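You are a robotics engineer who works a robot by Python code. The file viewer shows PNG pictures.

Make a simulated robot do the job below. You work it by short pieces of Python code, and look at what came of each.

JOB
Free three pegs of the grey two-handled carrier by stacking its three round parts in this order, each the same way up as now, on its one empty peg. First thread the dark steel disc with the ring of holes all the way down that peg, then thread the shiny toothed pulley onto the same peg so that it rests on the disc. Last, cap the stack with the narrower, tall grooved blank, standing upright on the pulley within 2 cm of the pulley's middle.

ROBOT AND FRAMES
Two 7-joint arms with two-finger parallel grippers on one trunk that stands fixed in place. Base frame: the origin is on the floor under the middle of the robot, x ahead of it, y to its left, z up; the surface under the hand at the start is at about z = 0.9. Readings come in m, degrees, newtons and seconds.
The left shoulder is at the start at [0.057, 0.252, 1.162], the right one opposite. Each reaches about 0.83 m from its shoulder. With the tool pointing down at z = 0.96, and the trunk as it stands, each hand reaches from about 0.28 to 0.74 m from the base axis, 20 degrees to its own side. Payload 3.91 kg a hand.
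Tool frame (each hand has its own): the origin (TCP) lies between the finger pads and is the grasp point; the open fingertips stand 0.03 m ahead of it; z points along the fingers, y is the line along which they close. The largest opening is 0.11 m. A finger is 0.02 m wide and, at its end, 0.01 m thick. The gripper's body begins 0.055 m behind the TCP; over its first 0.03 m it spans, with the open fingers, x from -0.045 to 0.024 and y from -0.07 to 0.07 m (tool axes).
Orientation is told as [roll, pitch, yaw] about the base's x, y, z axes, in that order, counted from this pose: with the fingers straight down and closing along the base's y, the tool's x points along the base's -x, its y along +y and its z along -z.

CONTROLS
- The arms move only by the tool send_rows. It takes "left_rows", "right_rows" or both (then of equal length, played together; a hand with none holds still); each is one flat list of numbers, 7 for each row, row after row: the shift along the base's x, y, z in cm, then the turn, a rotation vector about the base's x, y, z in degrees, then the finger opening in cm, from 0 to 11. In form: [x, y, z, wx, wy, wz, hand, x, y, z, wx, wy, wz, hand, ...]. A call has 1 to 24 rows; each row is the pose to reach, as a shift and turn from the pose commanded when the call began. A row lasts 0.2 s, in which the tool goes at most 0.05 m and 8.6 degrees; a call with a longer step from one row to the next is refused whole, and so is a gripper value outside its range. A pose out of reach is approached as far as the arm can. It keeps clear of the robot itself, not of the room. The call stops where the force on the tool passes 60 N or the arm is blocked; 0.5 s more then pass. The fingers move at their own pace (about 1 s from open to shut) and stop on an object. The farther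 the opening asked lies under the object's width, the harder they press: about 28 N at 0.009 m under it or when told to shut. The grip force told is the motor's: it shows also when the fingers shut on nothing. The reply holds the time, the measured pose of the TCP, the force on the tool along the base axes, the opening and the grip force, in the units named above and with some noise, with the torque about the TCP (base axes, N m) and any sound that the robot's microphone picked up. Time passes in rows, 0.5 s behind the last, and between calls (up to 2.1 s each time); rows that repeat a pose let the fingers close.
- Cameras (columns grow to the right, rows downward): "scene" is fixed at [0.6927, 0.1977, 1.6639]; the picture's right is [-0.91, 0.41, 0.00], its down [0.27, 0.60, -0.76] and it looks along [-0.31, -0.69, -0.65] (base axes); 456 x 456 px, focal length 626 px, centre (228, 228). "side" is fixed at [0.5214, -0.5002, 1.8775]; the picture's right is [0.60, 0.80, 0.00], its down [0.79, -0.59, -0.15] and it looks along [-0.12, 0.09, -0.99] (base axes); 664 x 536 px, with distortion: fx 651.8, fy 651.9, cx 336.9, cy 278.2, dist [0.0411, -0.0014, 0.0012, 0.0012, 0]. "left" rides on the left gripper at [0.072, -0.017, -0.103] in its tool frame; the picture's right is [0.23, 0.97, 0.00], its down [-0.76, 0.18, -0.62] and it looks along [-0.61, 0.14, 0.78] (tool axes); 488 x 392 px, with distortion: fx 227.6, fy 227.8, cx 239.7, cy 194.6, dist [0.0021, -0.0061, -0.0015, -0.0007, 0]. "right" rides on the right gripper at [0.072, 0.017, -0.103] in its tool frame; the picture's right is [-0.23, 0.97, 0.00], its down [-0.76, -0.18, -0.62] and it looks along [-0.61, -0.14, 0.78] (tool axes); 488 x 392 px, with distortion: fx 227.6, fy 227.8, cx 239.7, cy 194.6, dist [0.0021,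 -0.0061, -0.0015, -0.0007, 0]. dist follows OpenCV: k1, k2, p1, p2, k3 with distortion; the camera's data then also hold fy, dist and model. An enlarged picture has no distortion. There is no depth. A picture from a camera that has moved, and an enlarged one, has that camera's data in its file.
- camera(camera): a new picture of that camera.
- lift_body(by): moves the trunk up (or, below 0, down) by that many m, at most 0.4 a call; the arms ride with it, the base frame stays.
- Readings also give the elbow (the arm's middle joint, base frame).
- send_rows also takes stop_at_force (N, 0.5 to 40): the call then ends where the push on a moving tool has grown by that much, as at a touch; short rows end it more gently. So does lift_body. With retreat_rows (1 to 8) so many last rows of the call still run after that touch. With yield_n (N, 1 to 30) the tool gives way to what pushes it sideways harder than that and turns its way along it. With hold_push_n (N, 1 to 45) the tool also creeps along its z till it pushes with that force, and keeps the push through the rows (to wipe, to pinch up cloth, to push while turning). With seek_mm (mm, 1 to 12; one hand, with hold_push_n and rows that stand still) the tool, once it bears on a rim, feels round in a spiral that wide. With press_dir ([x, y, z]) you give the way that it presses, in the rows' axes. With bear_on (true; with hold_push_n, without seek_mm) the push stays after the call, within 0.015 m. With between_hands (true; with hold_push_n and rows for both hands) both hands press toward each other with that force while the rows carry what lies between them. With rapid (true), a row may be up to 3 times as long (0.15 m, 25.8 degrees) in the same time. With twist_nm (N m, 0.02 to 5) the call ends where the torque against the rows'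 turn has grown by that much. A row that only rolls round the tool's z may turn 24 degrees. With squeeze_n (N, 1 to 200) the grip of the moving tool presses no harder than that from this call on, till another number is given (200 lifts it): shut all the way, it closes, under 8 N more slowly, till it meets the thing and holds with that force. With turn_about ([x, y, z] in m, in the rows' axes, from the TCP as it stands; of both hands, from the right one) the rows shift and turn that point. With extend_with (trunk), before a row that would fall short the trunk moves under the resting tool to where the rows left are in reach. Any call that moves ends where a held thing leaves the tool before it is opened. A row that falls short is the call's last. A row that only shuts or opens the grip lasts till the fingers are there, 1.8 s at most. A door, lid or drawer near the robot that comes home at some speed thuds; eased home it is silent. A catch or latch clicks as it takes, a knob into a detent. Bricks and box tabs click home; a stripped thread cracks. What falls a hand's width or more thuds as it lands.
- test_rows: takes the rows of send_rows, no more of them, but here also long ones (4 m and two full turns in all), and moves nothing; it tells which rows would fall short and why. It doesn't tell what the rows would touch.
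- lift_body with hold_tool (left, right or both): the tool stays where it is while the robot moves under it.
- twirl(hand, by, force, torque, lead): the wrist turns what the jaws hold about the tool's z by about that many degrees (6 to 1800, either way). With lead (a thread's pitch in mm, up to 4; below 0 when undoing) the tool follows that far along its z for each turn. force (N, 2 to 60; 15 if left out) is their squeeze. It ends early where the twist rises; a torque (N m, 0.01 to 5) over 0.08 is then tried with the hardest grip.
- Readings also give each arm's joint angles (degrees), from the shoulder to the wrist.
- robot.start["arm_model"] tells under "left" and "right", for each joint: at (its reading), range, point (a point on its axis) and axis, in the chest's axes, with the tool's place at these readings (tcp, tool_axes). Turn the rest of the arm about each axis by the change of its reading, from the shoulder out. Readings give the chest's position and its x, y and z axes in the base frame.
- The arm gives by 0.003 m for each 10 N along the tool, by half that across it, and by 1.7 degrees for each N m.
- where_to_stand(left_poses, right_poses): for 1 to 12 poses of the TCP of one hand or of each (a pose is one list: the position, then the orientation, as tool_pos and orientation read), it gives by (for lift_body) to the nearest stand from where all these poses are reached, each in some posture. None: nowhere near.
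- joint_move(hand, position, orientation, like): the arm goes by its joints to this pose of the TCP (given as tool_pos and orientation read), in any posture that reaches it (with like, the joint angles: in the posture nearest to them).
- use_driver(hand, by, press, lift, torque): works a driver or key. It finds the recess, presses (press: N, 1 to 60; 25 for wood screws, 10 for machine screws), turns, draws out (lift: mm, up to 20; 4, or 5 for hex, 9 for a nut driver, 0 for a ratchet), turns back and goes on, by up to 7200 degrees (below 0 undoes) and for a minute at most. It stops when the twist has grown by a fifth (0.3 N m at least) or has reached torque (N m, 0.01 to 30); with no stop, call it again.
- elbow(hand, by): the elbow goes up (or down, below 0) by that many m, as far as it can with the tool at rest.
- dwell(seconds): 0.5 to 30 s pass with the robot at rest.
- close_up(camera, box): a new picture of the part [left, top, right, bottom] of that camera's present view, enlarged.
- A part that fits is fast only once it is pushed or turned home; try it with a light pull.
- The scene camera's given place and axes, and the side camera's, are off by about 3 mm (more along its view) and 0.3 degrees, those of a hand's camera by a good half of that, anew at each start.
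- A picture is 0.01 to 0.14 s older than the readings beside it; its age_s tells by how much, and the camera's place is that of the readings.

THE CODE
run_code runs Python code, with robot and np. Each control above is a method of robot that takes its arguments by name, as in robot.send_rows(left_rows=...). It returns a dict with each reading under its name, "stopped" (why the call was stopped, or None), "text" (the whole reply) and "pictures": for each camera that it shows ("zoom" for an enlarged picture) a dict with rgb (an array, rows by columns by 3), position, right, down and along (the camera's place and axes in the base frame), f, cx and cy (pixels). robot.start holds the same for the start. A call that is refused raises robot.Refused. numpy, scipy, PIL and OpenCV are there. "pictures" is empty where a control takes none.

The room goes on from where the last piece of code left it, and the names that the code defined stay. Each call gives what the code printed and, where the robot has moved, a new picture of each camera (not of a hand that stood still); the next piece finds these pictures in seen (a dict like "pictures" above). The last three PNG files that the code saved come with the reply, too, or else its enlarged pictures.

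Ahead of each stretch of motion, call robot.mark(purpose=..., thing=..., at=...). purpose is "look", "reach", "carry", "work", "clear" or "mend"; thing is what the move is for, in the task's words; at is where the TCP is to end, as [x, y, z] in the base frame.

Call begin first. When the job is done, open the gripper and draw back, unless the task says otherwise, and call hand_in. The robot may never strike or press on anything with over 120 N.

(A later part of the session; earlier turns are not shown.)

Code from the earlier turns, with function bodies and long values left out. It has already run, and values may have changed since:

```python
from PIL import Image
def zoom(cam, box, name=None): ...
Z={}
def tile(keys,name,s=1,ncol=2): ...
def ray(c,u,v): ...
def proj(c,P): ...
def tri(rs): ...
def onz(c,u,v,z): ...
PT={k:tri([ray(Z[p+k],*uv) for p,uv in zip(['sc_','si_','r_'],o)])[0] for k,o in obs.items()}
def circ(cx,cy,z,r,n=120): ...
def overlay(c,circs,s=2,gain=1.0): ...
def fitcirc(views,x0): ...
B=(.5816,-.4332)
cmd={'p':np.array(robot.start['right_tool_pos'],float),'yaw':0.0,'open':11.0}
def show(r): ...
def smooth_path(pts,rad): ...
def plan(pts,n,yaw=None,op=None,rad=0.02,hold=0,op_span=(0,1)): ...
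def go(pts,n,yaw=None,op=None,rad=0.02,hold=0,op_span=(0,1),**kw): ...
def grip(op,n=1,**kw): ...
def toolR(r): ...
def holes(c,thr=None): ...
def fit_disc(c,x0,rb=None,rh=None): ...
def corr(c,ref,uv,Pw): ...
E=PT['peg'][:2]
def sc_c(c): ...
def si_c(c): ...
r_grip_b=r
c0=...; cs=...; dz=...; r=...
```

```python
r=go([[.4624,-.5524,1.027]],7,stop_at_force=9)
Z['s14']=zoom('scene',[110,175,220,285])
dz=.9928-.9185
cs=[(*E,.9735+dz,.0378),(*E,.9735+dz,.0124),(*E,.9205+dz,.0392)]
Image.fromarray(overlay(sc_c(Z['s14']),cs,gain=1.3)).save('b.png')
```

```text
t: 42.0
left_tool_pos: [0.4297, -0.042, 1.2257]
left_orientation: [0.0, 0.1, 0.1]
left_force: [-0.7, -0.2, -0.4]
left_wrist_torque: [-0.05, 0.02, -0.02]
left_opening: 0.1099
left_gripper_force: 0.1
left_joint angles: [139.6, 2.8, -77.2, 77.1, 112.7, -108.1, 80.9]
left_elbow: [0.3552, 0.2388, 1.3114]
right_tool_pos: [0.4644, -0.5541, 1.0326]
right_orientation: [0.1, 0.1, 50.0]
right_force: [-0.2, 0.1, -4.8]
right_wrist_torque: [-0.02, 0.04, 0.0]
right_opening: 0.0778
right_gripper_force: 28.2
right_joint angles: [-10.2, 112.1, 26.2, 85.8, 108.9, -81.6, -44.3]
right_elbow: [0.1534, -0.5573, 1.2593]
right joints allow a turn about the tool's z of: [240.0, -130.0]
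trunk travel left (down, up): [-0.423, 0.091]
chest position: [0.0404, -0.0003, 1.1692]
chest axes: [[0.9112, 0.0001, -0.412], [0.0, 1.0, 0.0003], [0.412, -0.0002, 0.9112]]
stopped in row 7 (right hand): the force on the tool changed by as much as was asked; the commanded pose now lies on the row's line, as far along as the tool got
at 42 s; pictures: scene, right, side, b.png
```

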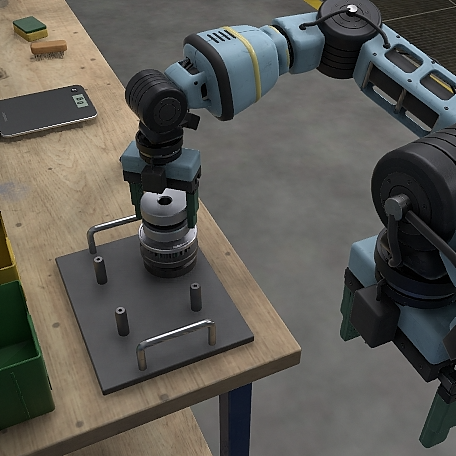

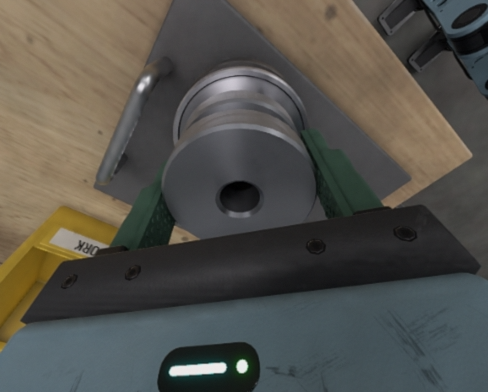

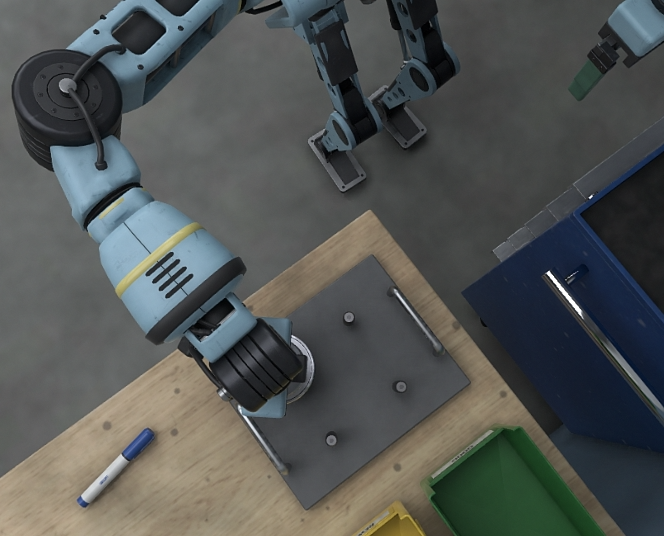

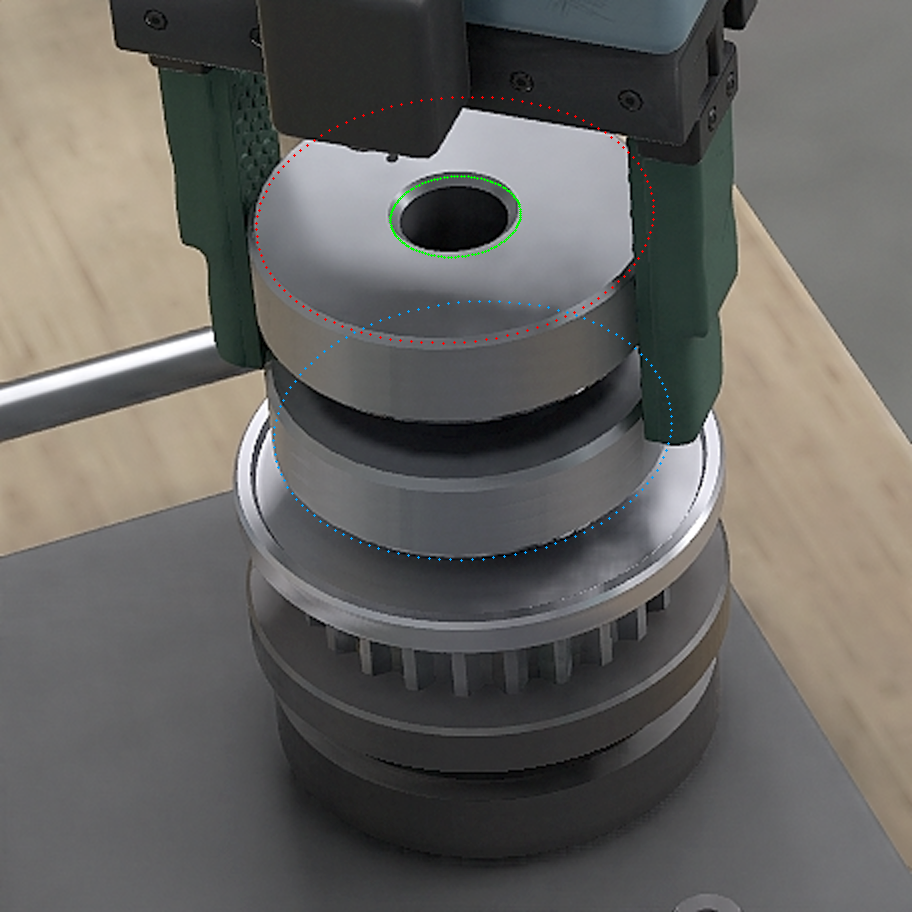

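```python
cmd['p']=np.array([.4624,-.5524,1.032])
robot.mark(purpose='clear',thing='tall grooved blank',at=[.40,-.47,1.16])
r=grip(10.5,1)
c0=cmd['p'].copy()
r=go([[c0[0],c0[1],1.14],[.40,-.47,1.16]],13,rad=[(.04,.05)])
Z['s15']=zoom('scene',[110,175,220,285])
Z['si15']=zoom('side',[225,324,336,414])
Image.fromarray(overlay(sc_c(Z['s15']),cs,gain=1.3)).save('a.png')
Image.fromarray(overlay(si_c(Z['si15']),cs[:2]+[(*E,.9862,.0478)],gain=1.3)).save('b.png')
a=robot.camera(camera='side')['pictures']['side']['rgb']
Image.fromarray(np.hstack([robot.start['pictures']['side']['rgb'],a])).save('c.png')
```

```text
stopped: None | t 42.6
   right_tool_pos [0.4634, -0.5531, 1.0335]
   right_orientation [0.0, 0.1, 50.0]
   right_force [-0.6, -0.1, -0.7]
   right_mean force [-0.09, 0.04, -1.08]
   right_wrist_torque [-0.01, -0.01, 0.02]
   right_opening 0.1044
   right_gripper_force 0.0
   right_joint angles [-10.2, 112.0, 26.2, 86.1, 108.8, -81.5, -44.1]
   right_elbow [0.16, -0.5572, 1.2586]
stopped: None | t 45.5
   right_tool_pos [0.4005, -0.4707, 1.161]
   right_orientation [0.0, 0.1, 50.0]
   right_force [-0.1, 0.3, 0.1]
   right_wrist_torque [0.03, -0.01, 0.01]
   right_opening 0.1044
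   right_gripper_force 0.1
   right_joint angles [12.1, 111.4, 28.4, 102.2, 113.9, -99.6, -28.2]
   right_elbow [0.1131, -0.5574, 1.2887]
at 46 s; pictures: scene, right, side, a.png, b.png, c.png
```

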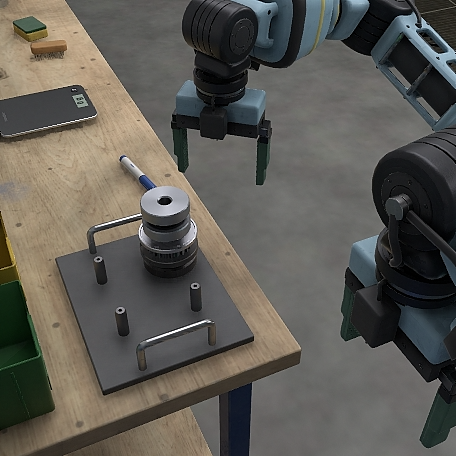

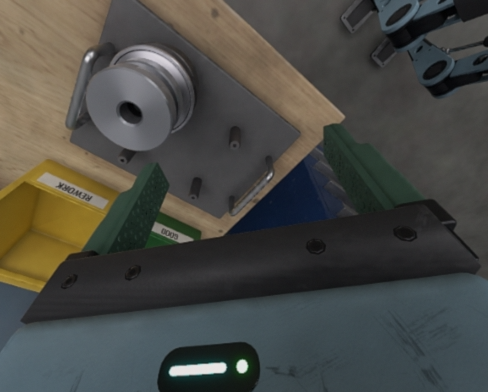

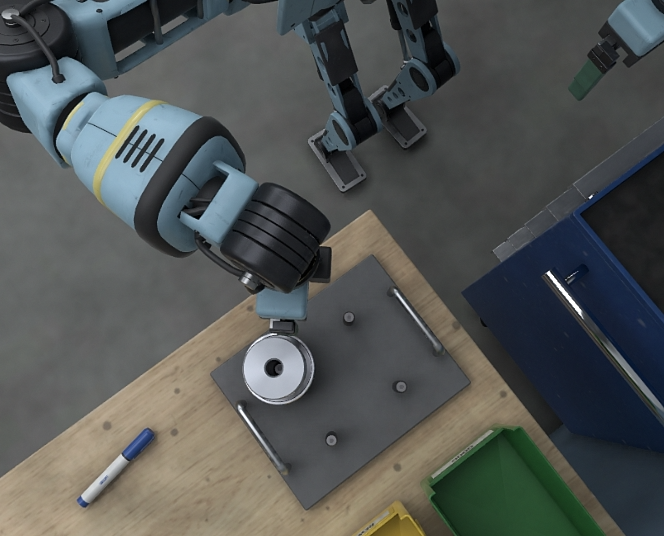

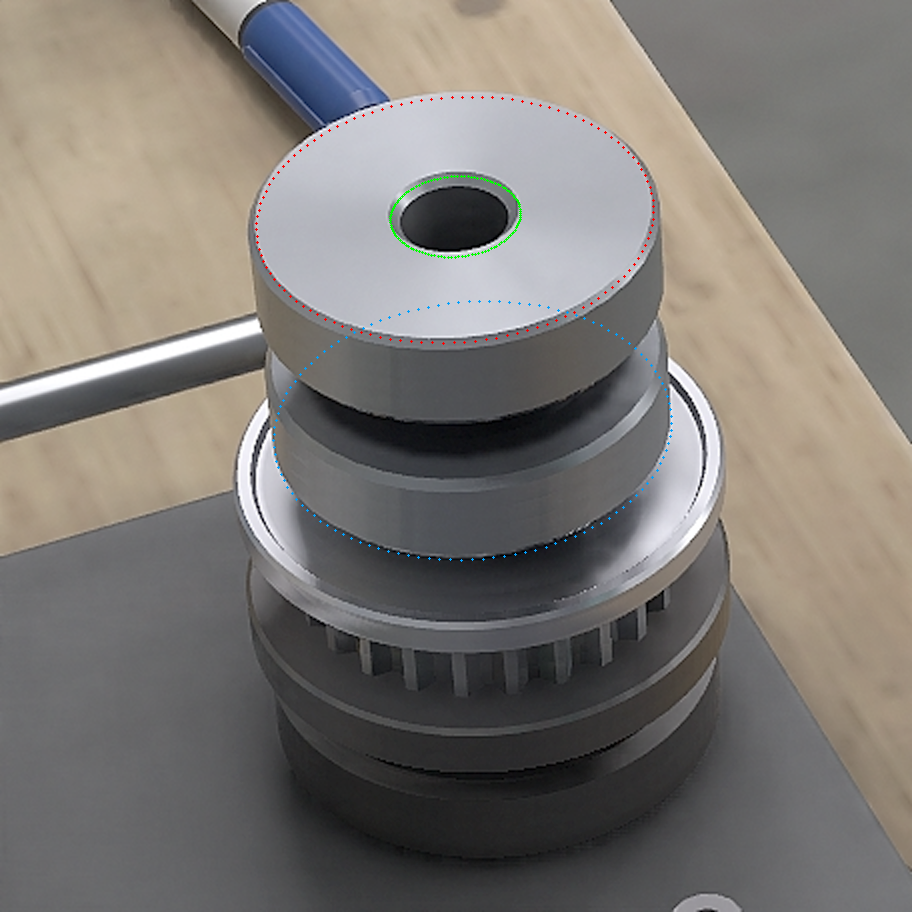

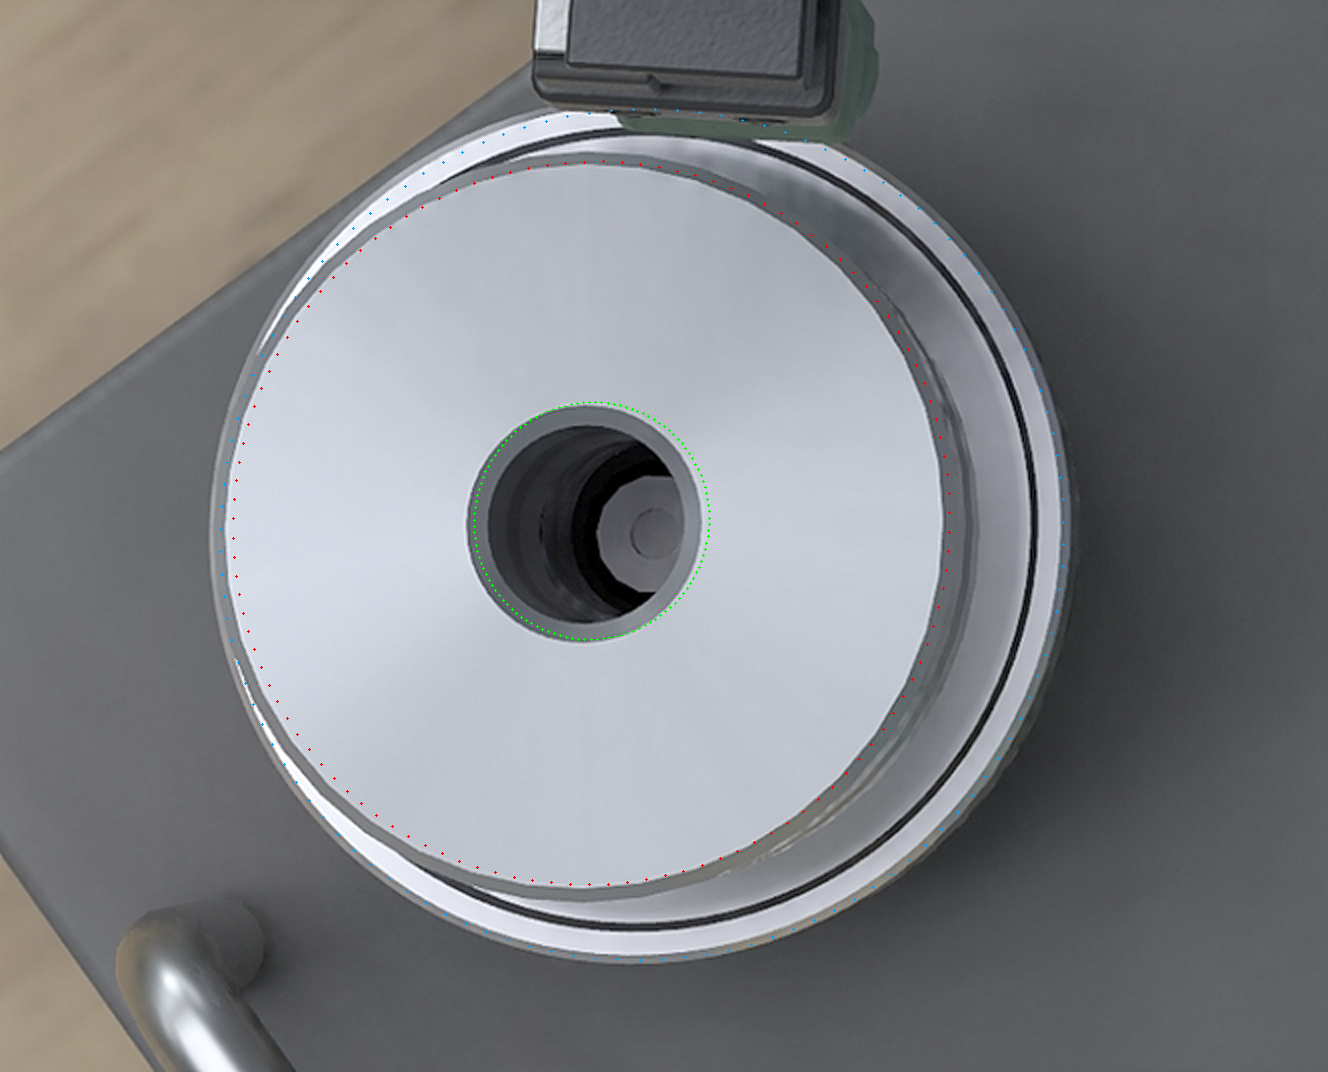

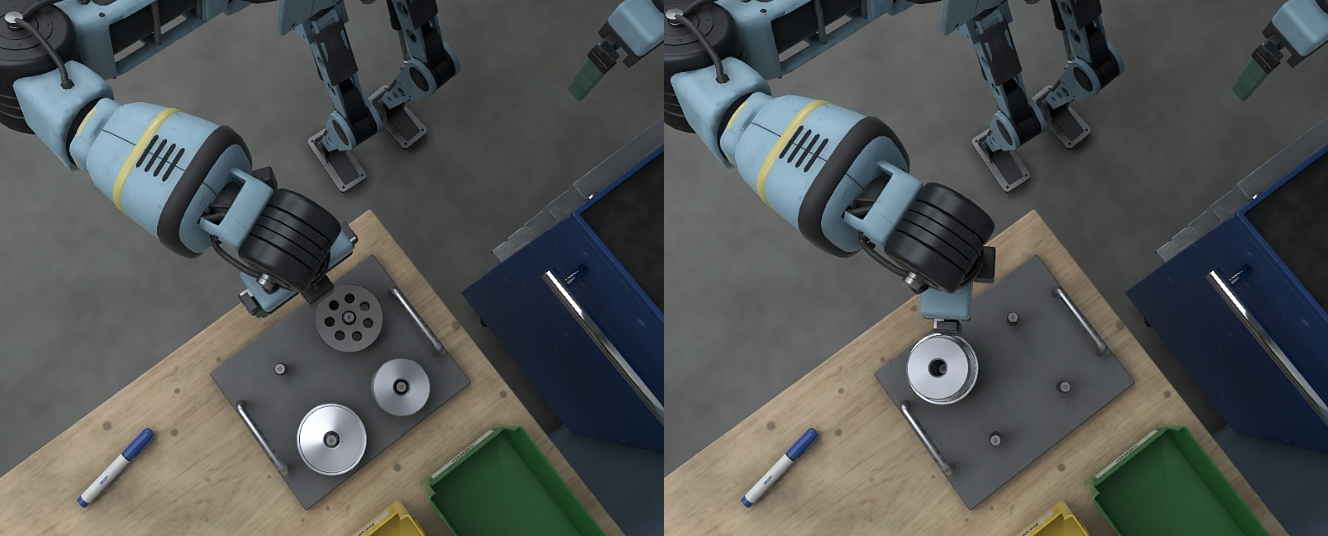

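Request:
hand_in()

```text
Handed in.
```

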